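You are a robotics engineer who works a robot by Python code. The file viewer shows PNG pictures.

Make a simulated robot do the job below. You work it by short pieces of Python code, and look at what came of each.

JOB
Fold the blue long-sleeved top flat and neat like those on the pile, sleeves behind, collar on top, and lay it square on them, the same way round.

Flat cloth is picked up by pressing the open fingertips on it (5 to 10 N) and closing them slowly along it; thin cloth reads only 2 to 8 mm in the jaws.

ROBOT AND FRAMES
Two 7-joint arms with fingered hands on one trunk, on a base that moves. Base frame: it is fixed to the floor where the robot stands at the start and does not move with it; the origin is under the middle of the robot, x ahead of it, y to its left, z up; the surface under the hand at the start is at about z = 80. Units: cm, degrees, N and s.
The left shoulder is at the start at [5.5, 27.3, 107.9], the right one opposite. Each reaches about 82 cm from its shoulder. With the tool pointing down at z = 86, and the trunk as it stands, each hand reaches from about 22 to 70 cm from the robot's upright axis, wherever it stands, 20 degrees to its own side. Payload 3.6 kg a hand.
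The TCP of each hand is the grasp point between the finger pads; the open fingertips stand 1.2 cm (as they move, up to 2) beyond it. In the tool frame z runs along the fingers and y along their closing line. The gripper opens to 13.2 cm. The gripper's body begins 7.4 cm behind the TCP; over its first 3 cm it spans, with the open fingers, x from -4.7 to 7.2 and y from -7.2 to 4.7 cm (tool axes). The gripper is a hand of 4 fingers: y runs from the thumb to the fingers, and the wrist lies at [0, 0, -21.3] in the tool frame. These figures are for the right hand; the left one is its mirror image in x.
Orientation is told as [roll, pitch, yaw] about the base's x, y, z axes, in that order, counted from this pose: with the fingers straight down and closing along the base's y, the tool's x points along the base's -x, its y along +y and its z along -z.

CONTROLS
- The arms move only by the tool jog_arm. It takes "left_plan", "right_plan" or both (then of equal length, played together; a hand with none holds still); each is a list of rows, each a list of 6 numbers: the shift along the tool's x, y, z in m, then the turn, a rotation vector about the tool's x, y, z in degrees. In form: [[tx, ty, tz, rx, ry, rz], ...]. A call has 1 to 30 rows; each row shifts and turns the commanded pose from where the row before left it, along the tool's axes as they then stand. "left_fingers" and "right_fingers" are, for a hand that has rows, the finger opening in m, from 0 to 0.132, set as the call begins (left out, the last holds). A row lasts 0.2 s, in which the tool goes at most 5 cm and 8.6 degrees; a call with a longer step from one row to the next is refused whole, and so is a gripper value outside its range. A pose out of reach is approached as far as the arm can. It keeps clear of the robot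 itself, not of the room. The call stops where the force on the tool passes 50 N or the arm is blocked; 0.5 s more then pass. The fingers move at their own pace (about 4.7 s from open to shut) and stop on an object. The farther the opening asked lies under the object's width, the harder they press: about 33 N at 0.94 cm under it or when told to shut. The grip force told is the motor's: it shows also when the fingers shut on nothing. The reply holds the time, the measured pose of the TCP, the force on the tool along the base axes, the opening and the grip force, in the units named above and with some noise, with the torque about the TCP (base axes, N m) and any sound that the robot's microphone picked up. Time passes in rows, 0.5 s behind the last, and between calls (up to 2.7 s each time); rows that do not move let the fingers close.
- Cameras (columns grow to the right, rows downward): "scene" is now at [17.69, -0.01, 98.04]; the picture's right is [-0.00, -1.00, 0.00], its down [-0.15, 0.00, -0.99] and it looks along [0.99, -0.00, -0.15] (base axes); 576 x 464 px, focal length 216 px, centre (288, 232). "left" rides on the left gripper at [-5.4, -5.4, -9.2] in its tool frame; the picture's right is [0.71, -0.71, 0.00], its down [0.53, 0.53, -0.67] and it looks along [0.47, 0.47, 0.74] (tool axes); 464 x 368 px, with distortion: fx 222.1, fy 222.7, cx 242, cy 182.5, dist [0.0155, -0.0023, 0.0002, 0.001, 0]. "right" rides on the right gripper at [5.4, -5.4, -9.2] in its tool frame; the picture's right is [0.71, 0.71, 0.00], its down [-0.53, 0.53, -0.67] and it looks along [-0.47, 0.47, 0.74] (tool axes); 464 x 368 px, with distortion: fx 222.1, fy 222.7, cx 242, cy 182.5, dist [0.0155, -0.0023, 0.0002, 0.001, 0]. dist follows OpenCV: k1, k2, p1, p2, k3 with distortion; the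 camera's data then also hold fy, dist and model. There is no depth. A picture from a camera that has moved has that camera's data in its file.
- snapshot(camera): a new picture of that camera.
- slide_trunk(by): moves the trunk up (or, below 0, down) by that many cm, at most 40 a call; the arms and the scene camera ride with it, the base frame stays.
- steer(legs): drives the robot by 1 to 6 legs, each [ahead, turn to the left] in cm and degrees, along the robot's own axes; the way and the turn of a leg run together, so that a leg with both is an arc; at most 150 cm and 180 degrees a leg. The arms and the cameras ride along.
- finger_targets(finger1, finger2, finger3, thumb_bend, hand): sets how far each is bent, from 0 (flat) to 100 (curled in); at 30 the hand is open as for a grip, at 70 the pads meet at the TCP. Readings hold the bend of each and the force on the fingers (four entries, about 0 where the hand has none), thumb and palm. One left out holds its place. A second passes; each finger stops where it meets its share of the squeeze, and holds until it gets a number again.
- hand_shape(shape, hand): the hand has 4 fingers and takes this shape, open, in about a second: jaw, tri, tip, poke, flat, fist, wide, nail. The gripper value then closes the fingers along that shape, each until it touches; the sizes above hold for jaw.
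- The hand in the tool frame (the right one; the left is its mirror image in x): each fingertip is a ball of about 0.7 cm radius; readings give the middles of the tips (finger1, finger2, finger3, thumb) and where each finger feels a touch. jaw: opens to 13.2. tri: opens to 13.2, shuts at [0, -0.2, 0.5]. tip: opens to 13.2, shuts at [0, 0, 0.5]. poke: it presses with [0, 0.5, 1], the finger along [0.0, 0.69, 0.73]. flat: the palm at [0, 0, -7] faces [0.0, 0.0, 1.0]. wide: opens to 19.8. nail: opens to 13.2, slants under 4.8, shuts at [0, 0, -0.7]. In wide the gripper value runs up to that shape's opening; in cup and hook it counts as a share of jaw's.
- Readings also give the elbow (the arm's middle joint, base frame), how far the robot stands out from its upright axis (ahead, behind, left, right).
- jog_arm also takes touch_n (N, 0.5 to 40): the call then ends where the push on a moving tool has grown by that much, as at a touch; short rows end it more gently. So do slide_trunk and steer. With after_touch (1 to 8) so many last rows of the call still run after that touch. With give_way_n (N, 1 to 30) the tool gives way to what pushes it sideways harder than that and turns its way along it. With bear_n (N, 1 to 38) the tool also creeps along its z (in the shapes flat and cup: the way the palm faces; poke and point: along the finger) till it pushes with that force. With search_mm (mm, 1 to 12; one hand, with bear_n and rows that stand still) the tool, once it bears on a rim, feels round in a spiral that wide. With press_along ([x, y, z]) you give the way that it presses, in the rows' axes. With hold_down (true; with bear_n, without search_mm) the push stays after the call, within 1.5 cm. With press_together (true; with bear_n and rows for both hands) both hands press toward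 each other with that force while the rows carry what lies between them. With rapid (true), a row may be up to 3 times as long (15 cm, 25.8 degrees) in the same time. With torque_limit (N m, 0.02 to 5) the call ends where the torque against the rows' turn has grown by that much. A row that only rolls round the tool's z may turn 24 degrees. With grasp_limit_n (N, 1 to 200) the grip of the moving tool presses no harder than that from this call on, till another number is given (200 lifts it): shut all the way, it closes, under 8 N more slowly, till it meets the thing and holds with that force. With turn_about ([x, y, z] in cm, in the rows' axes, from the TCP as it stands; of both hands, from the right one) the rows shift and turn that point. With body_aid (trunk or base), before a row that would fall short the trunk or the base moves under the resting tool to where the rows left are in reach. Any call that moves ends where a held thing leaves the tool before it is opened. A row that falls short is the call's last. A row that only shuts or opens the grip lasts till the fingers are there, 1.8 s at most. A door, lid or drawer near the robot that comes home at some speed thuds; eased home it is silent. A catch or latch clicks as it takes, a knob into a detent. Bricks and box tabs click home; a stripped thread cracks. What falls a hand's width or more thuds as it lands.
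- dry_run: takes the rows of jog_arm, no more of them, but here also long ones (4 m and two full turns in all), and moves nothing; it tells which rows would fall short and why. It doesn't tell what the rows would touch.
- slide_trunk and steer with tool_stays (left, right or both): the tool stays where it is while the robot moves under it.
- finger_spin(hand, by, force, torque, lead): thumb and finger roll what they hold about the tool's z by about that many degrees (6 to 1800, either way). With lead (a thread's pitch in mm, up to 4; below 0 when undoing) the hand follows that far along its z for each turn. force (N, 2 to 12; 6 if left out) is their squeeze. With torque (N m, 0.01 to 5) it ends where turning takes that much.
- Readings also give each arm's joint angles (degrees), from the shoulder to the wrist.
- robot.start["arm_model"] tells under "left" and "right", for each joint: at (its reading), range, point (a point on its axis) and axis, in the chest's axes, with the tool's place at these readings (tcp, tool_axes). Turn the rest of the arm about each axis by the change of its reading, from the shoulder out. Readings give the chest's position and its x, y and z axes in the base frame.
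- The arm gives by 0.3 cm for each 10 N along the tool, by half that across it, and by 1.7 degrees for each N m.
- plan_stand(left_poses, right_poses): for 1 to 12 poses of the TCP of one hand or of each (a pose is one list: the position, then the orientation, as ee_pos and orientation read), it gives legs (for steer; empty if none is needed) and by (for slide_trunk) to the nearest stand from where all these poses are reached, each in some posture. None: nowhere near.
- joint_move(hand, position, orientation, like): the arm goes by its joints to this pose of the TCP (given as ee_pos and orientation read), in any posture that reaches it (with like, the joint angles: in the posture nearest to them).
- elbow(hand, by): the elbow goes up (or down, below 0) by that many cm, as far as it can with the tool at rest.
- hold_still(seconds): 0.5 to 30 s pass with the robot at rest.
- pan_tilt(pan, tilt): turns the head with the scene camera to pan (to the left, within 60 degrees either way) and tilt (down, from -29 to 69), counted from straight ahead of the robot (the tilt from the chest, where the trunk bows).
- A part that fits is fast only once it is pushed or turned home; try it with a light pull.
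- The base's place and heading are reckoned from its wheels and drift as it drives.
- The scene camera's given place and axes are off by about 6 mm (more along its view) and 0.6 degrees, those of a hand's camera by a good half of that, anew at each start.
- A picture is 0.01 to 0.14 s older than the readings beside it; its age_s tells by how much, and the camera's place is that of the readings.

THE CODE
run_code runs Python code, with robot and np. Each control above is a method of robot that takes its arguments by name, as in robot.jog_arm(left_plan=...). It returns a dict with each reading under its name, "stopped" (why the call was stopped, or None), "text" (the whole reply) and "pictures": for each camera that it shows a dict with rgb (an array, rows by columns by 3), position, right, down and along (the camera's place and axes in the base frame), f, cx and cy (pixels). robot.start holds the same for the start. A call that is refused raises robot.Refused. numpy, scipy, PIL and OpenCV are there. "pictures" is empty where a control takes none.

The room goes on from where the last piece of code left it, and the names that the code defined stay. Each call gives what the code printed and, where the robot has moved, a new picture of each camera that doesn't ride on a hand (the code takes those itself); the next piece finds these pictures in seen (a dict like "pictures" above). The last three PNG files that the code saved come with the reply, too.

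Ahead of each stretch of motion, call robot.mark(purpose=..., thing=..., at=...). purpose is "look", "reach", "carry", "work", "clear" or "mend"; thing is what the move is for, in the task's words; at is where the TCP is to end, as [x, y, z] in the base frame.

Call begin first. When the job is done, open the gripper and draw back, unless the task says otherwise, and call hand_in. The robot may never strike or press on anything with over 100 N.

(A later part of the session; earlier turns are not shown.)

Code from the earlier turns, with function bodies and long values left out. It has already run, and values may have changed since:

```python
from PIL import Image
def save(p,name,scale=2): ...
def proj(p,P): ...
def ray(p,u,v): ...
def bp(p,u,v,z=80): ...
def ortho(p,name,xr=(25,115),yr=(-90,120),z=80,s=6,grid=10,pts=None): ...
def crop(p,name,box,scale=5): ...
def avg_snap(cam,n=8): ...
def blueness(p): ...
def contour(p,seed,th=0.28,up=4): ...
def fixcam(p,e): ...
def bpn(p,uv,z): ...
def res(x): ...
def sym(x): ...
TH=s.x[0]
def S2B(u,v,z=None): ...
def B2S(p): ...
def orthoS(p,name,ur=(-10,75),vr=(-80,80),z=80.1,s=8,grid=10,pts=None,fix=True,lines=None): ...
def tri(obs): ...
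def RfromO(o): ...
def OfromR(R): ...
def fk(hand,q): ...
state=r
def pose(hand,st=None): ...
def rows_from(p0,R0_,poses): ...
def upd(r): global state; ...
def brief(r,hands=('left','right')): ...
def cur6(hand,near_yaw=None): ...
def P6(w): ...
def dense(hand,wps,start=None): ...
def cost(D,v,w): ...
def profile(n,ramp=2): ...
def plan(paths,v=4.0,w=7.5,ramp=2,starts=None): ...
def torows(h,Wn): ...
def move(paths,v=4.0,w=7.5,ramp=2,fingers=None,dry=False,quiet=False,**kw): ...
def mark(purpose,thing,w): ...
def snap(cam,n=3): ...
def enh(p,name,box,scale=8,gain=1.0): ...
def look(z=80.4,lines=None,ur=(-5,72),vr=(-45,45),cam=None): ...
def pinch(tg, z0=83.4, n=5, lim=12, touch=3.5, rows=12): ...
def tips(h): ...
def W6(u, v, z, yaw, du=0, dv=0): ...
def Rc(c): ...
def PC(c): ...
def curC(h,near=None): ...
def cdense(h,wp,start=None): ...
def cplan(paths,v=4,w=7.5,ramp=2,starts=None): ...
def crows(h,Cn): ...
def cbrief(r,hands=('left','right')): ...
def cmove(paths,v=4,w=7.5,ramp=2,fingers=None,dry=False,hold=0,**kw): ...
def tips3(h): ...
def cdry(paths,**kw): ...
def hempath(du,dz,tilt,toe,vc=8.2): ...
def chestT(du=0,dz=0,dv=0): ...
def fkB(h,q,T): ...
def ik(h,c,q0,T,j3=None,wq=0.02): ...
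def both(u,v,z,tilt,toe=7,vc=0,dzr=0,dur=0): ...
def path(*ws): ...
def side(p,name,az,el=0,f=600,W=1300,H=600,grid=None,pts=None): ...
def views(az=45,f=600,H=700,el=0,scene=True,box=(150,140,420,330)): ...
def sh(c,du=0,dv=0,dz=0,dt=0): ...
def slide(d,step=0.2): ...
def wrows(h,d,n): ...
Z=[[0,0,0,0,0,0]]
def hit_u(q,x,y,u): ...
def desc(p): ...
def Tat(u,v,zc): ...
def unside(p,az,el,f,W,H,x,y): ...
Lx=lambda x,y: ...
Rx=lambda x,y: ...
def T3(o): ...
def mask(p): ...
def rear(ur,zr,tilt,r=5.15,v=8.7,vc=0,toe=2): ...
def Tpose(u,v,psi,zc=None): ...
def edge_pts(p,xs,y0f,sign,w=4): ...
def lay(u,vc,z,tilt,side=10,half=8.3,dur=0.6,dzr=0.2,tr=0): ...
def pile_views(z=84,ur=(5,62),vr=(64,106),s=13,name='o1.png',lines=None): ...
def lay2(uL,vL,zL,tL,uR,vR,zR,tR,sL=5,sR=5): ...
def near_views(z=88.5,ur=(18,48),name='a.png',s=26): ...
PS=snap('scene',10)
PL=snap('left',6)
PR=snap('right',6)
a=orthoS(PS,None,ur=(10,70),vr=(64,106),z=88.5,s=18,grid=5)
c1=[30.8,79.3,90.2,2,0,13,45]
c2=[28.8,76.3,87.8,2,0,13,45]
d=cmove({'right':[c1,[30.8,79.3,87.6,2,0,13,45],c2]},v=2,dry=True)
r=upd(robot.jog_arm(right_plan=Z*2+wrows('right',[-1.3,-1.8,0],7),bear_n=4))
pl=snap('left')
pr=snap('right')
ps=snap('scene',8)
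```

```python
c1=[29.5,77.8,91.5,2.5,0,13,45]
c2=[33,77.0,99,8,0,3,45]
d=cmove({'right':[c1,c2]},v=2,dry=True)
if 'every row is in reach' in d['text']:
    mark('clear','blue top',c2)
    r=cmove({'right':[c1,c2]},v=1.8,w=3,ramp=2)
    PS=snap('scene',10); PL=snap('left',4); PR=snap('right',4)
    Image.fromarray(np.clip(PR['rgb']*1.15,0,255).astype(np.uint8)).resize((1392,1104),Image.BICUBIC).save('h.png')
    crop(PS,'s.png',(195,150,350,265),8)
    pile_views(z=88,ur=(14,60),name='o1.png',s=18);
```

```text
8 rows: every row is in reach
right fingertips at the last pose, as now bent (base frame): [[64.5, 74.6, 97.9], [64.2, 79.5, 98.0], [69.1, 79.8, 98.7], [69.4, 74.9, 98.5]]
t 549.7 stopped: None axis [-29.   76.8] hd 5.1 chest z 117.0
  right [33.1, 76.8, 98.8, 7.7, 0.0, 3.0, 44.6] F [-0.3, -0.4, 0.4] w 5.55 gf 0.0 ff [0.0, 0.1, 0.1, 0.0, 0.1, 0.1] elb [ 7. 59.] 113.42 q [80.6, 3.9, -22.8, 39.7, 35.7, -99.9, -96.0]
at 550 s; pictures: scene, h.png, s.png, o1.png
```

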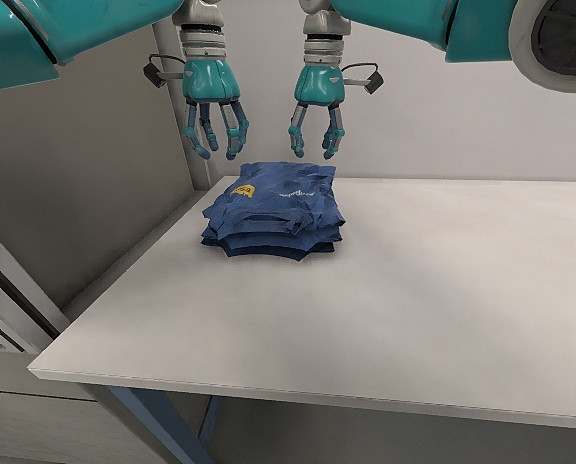

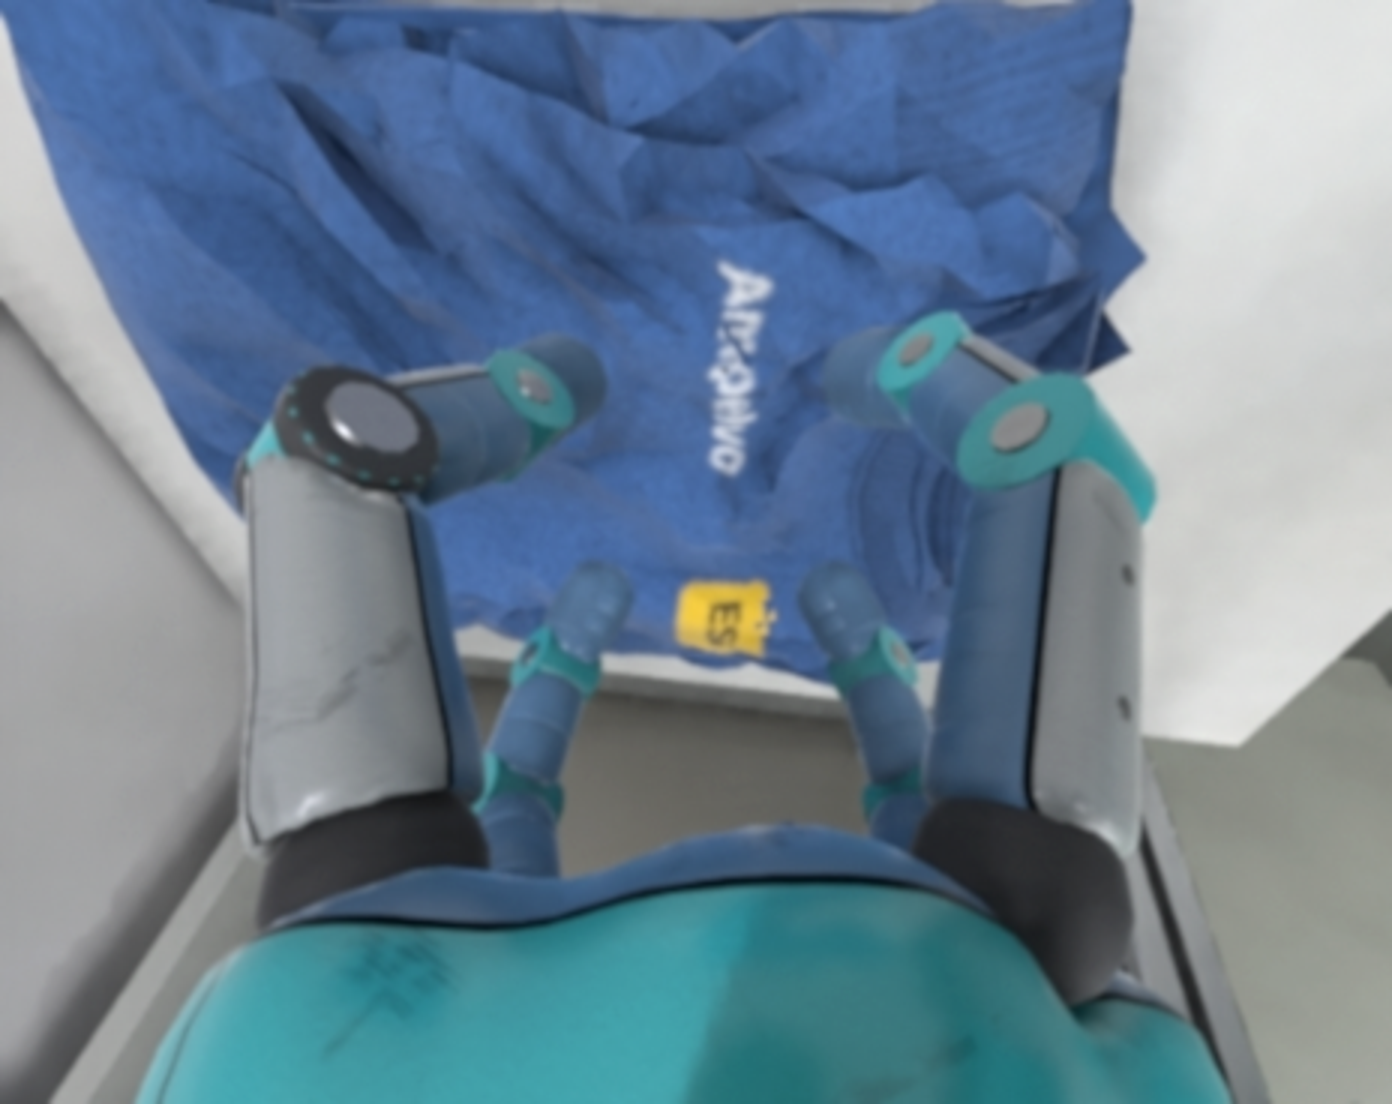

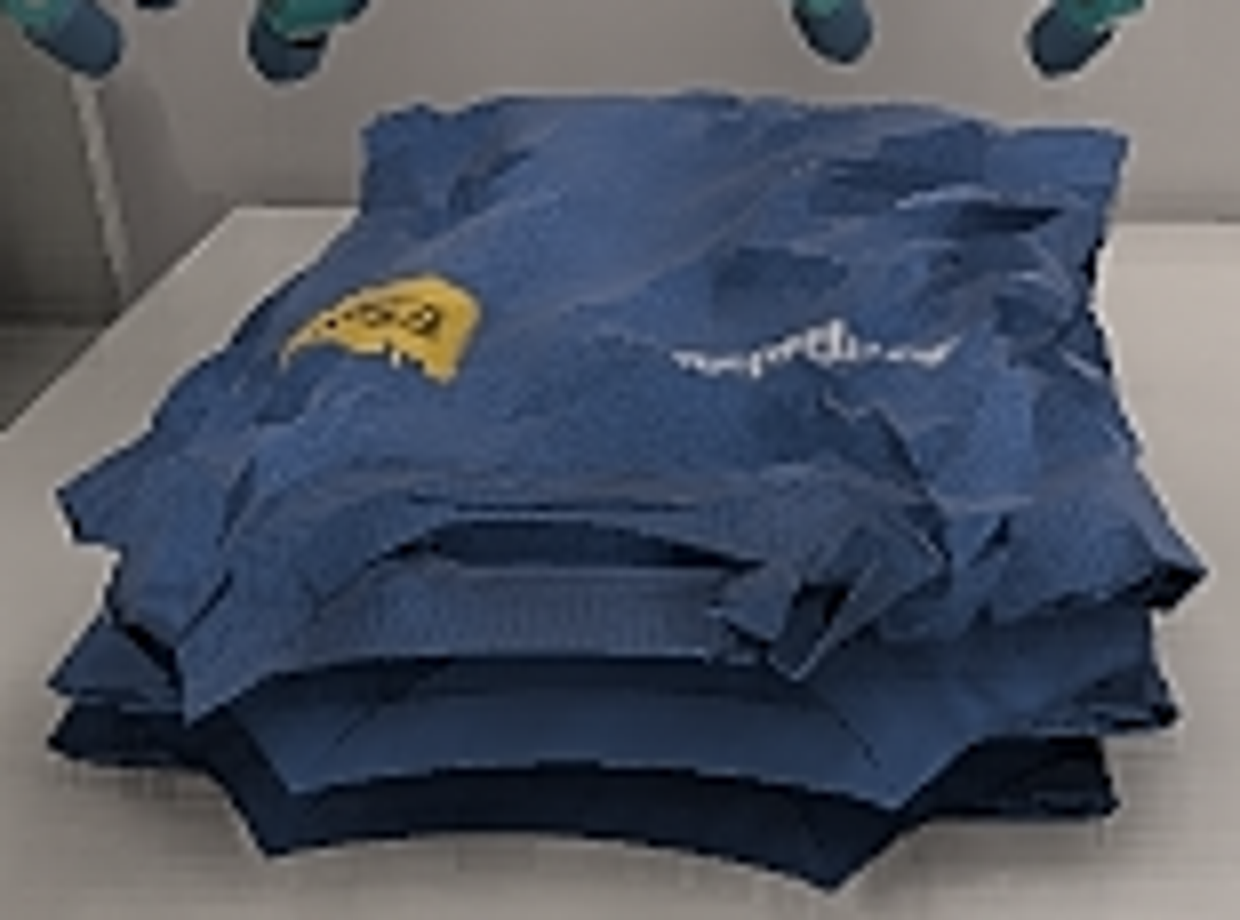

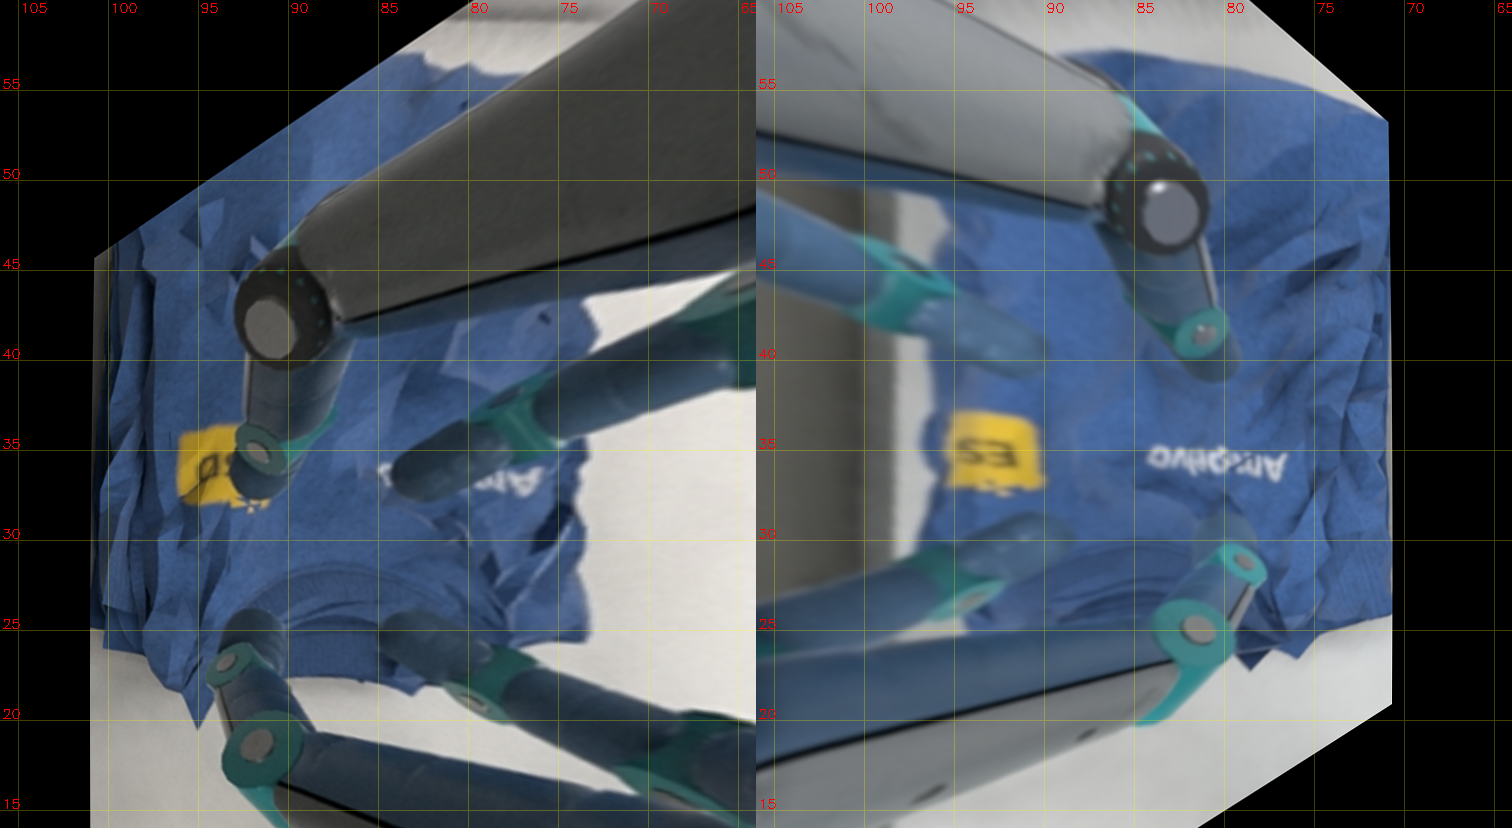

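```python
print(B2S(np.array([0,0])), state['stands out'], state['robot x, y, heading'], TH)
import os,glob
print(sorted(glob.glob('*.png'),key=os.path.getmtime))
```

```text
[-38.75593725   4.30627323] [66.0, 26.0, 36.0, 35.0] [4.85, 72.97, 8.9] 3.845946258550363
['oa.png', 'ob.png', 'c3.png', 'oc.png', 'o3.png', 'left.png', 'c2.png', 'c1.png', 'o2.png', 'right.png', 'A.png', 'C.png', 'Hright.png', 'c.png', 'b.png', 'l.png', 'r.png', 'a.png', 'so.png', 'h.png', 's.png', 'o1.png']
at 550 s; pictures: none, as the robot has not moved
```

```python
mark('clear','blue top',[23.1,75.9,98.8])
r=upd(robot.steer(legs=[[-10,0]])); cbrief(r)
PS=snap('scene',10); PL=snap('left',4); PR=snap('right',4)
Image.fromarray(np.clip(PR['rgb']*1.15,0,255).astype(np.uint8)).resize((1392,1104),Image.BICUBIC).save('h.png')
crop(PS,'s.png',(205,135,345,240),9)
pile_views(z=87,ur=(14,50),name='o1.png',s=20);
```

```text
t 551.4 stopped: None axis [-38.5  75.7] hd 5.1 chest z 117.01
  left [18.4, 93.0, 98.9, 4.9, 0.0, 1.9, 134.7] F [0.0, 0.6, -0.4] w 4.58 gf 0.0 ff [0.1, 0.0, 0.0, 0.0, 0.1, 0.0] elb [ -6. 107.] 110.79 q [72.8, 18.0, -33.7, 62.7, 49.7, -109.8, -98.6]
  right [23.4, 75.7, 98.7, 7.8, 0.0, 2.9, 44.4] F [-0.1, -0.4, 0.2] w 5.55 gf 0.0 ff [0.0, 0.0, 0.0, 0.0, 0.0, 0.1] elb [-3. 58.] 113.3 q [80.5, 3.9, -22.9, 39.9, 35.7, -99.9, -96.0]
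at 551 s; pictures: scene, h.png, s.png, o1.png
```

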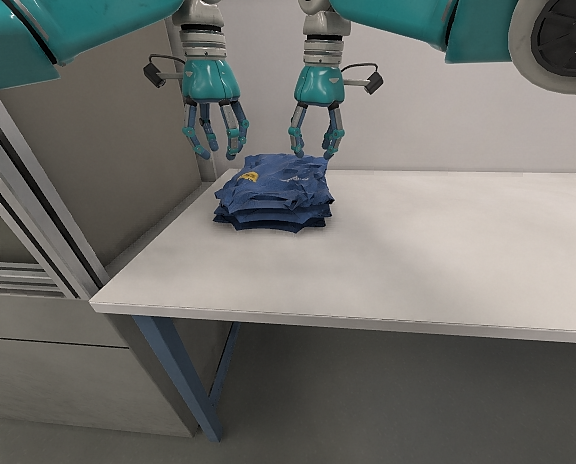

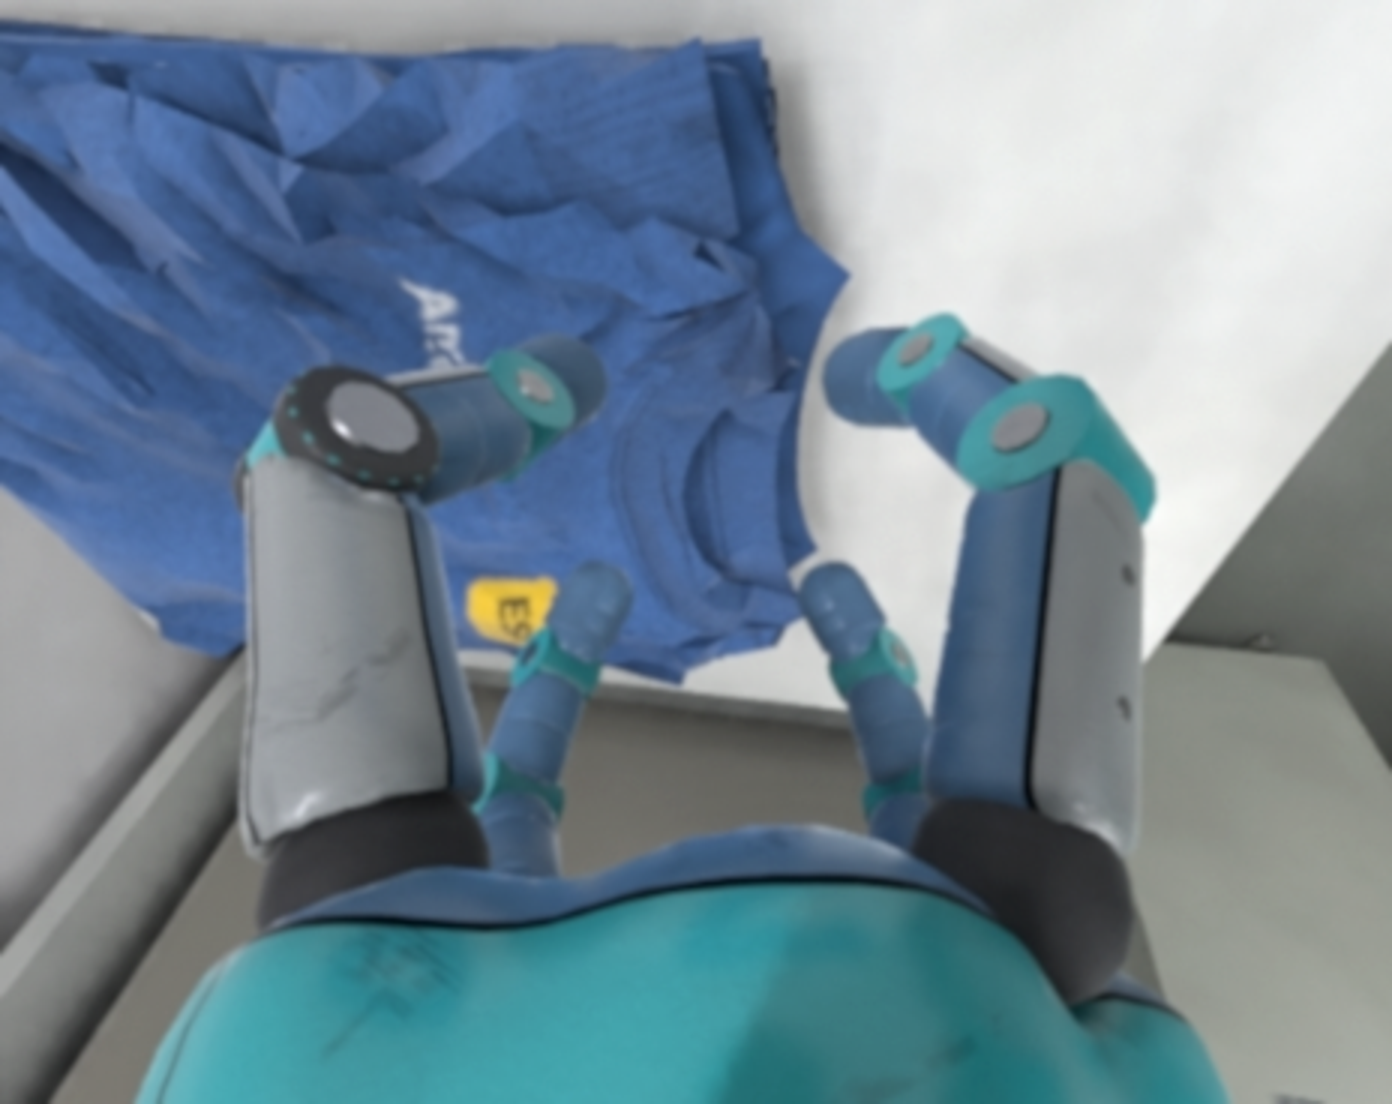

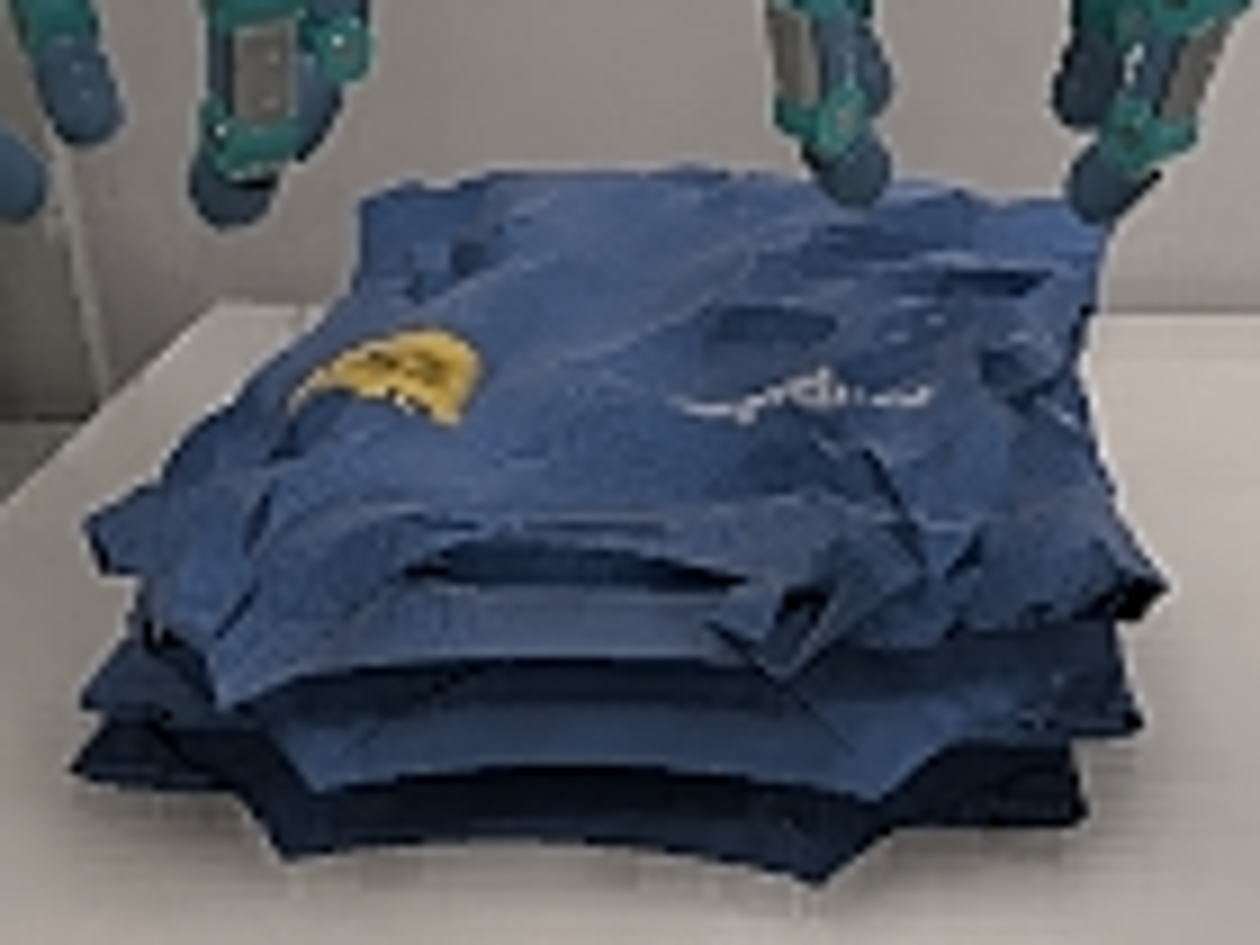

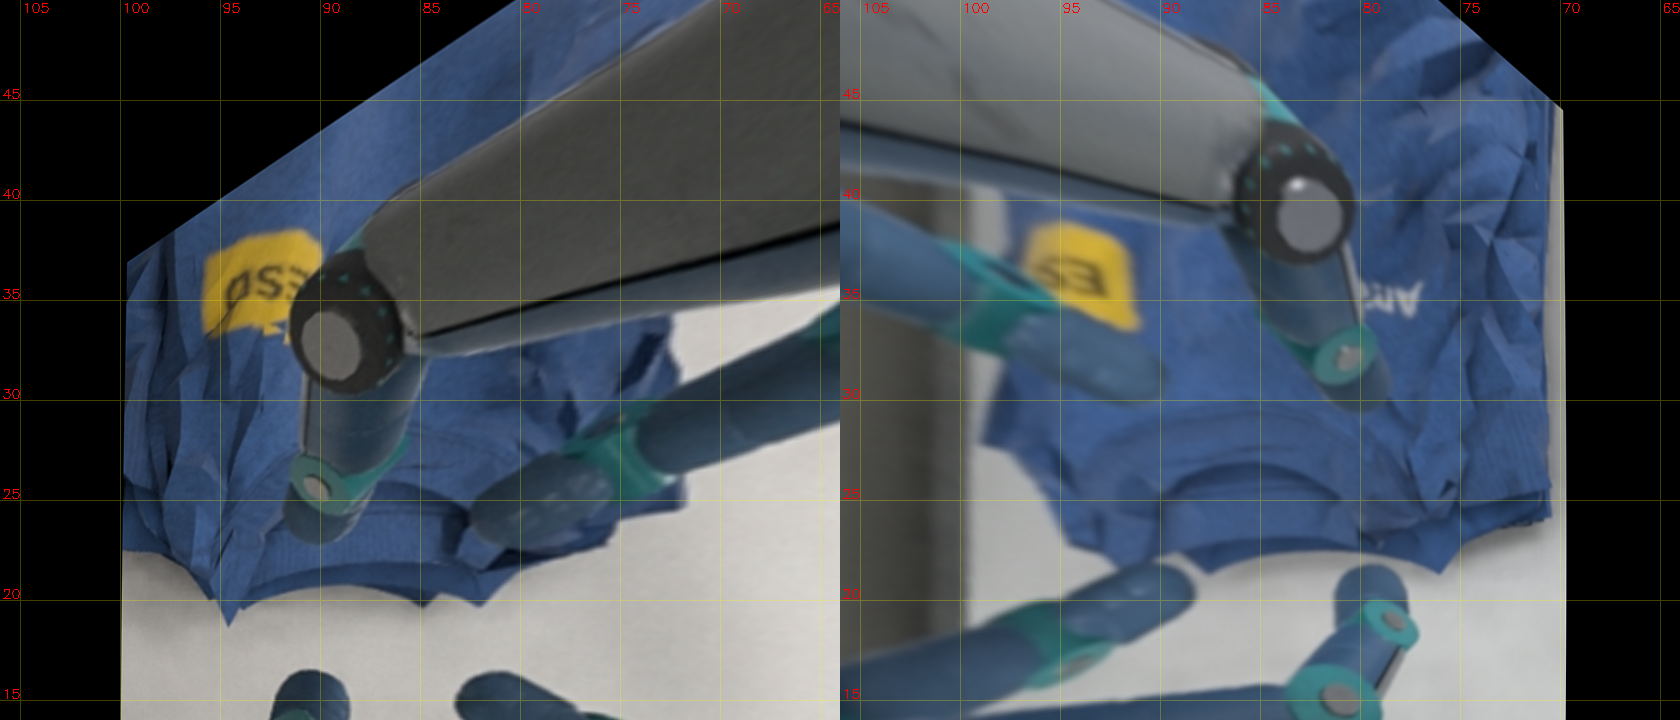

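```python
w=lay2(11,91.5,101,20,12,71.5,101,20,2,3)
d=cmove(path(w),v=2,dry=True)
ok='every row is in reach' in d['text']
for h in ('left','right'):
    q=np.array(state[h+'_joint angles']); o=ik(h,w[h],q,chestT(),q[2]); print(h,[np.round(x,1) for x in o])
    if h=='left' and o[2][0]>-7 and o[2][1]>107: ok=False
print(ok)
if ok:
    mark('clear','blue top',w['right'])
    r=cmove(path(w),v=1.8,w=3,ramp=2,fingers={'left':9,'right':9})
    PS=snap('scene',10); PL=snap('left',4); PR=snap('right',4)
    Image.fromarray(np.hstack([np.clip(PL['rgb']*1.3,0,255).astype(np.uint8),PR['rgb']])).resize((1856,736),Image.BICUBIC).save('h.png')
    crop(PS,'s.png',(205,135,345,240),9)
    pile_views(z=87,ur=(14,62),name='o1.png',s=18);
```

```text
9 rows: every row is in reach
left fingertips at the last pose, as now bent (base frame): [[41.8, 92.3, 99.8], [42.1, 88.1, 99.7], [46.1, 88.4, 101.2], [45.7, 92.6, 101.3]]
right fingertips at the last pose, as now bent (base frame): [[44.1, 67.8, 99.5], [43.7, 72.8, 99.7], [48.4, 73.1, 101.4], [48.8, 68.2, 101.3]]
left [array([  62.1,   24.3,  -35.5,  101.1,   45.9, -115. ,  -79.5]), np.float64(0.0), array([ -9. , 112.2, 106.2])]
right [array([  62.6,   20.4,  -35.7,  100.3,   44.4, -115. ,  -68.7]), np.float64(0.1), array([ -3.2,  47.1, 105.7])]
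True
t 553.6 stopped: None axis [-38.5  75.7] hd 5.1 chest z 117.11
  left [10.9, 91.5, 101.0, 19.9, 0.0, 1.9, 134.8] F [-0.1, 0.5, -0.8] w 8.97 gf 0.1 ff [0.0, 0.0, 0.0, 0.0, 0.1, 0.0] elb [ -8. 115.] 111.09 q [69.3, 33.0, -47.2, 101.7, 57.9, -105.4, -71.4]
  right [12.0, 71.5, 101.0, 20.1, 0.0, 2.9, 45.1] F [0.1, -1.0, 0.3] w 8.88 gf 0.1 ff [0.0, 0.1, 0.0, 0.1, 0.0, 0.1] elb [-3. 47.] 106.7 q [63.9, 22.0, -37.7, 100.4, 46.7, -113.8, -67.0]
at 554 s; pictures: scene, h.png, s.png, o1.png
```

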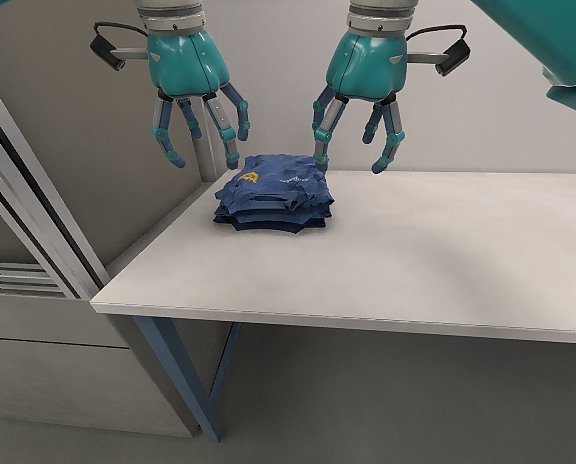

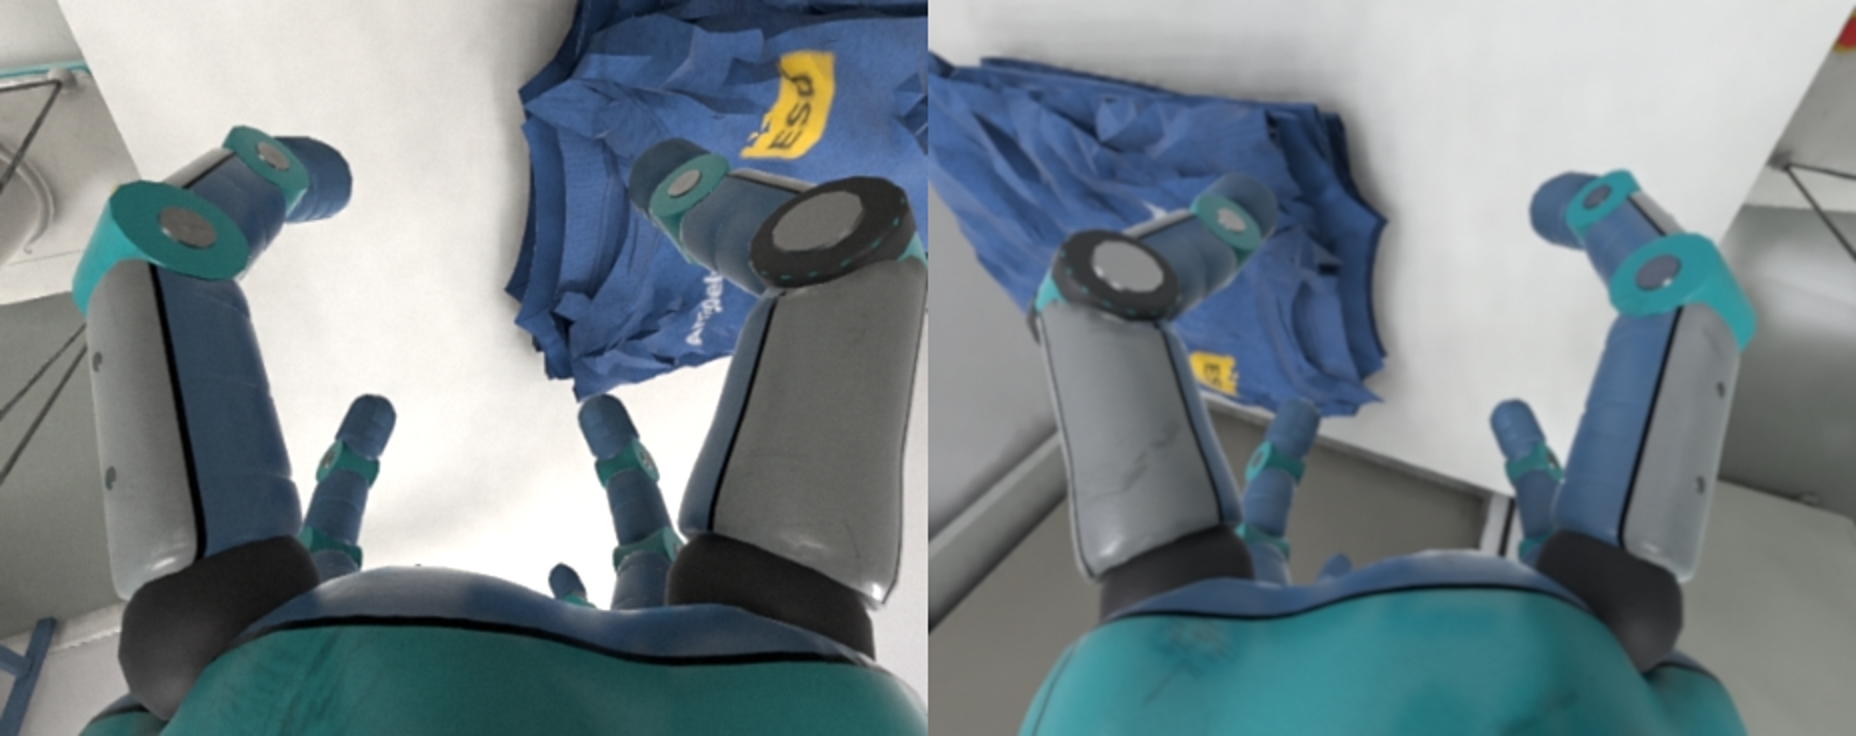

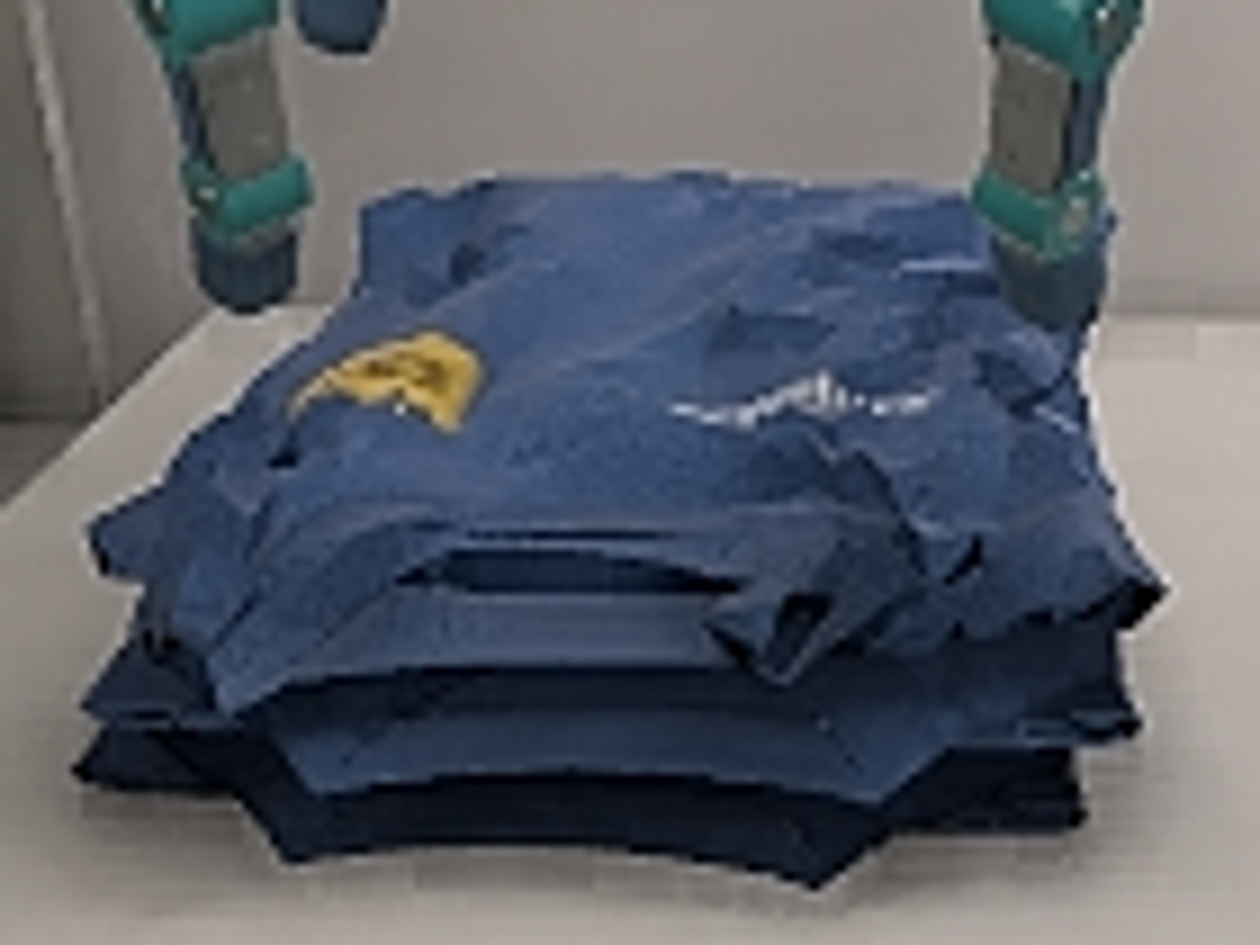

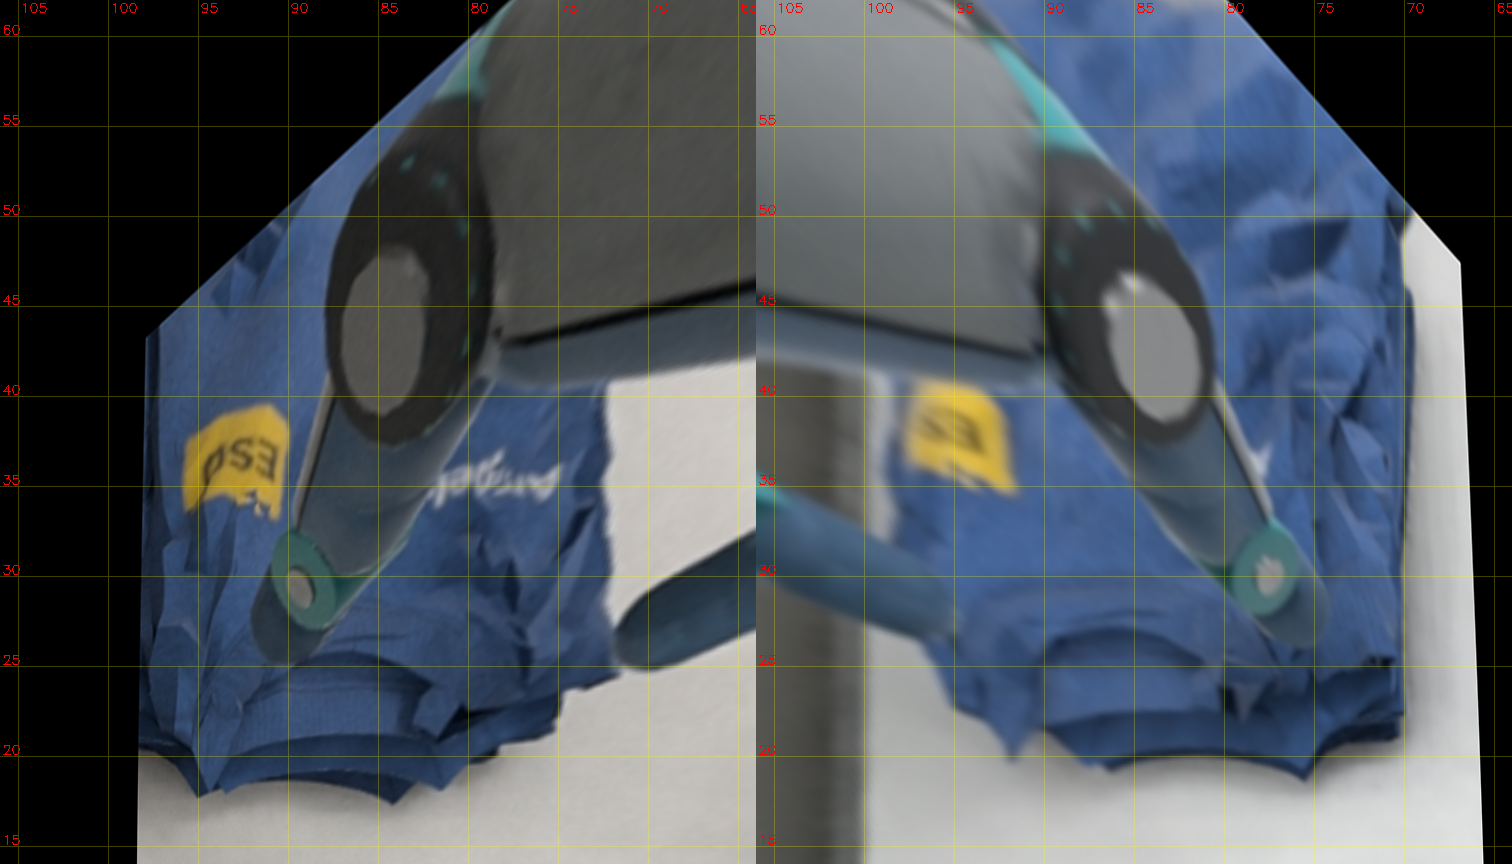

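Request:
hand_in()

```text
Handed in.
```

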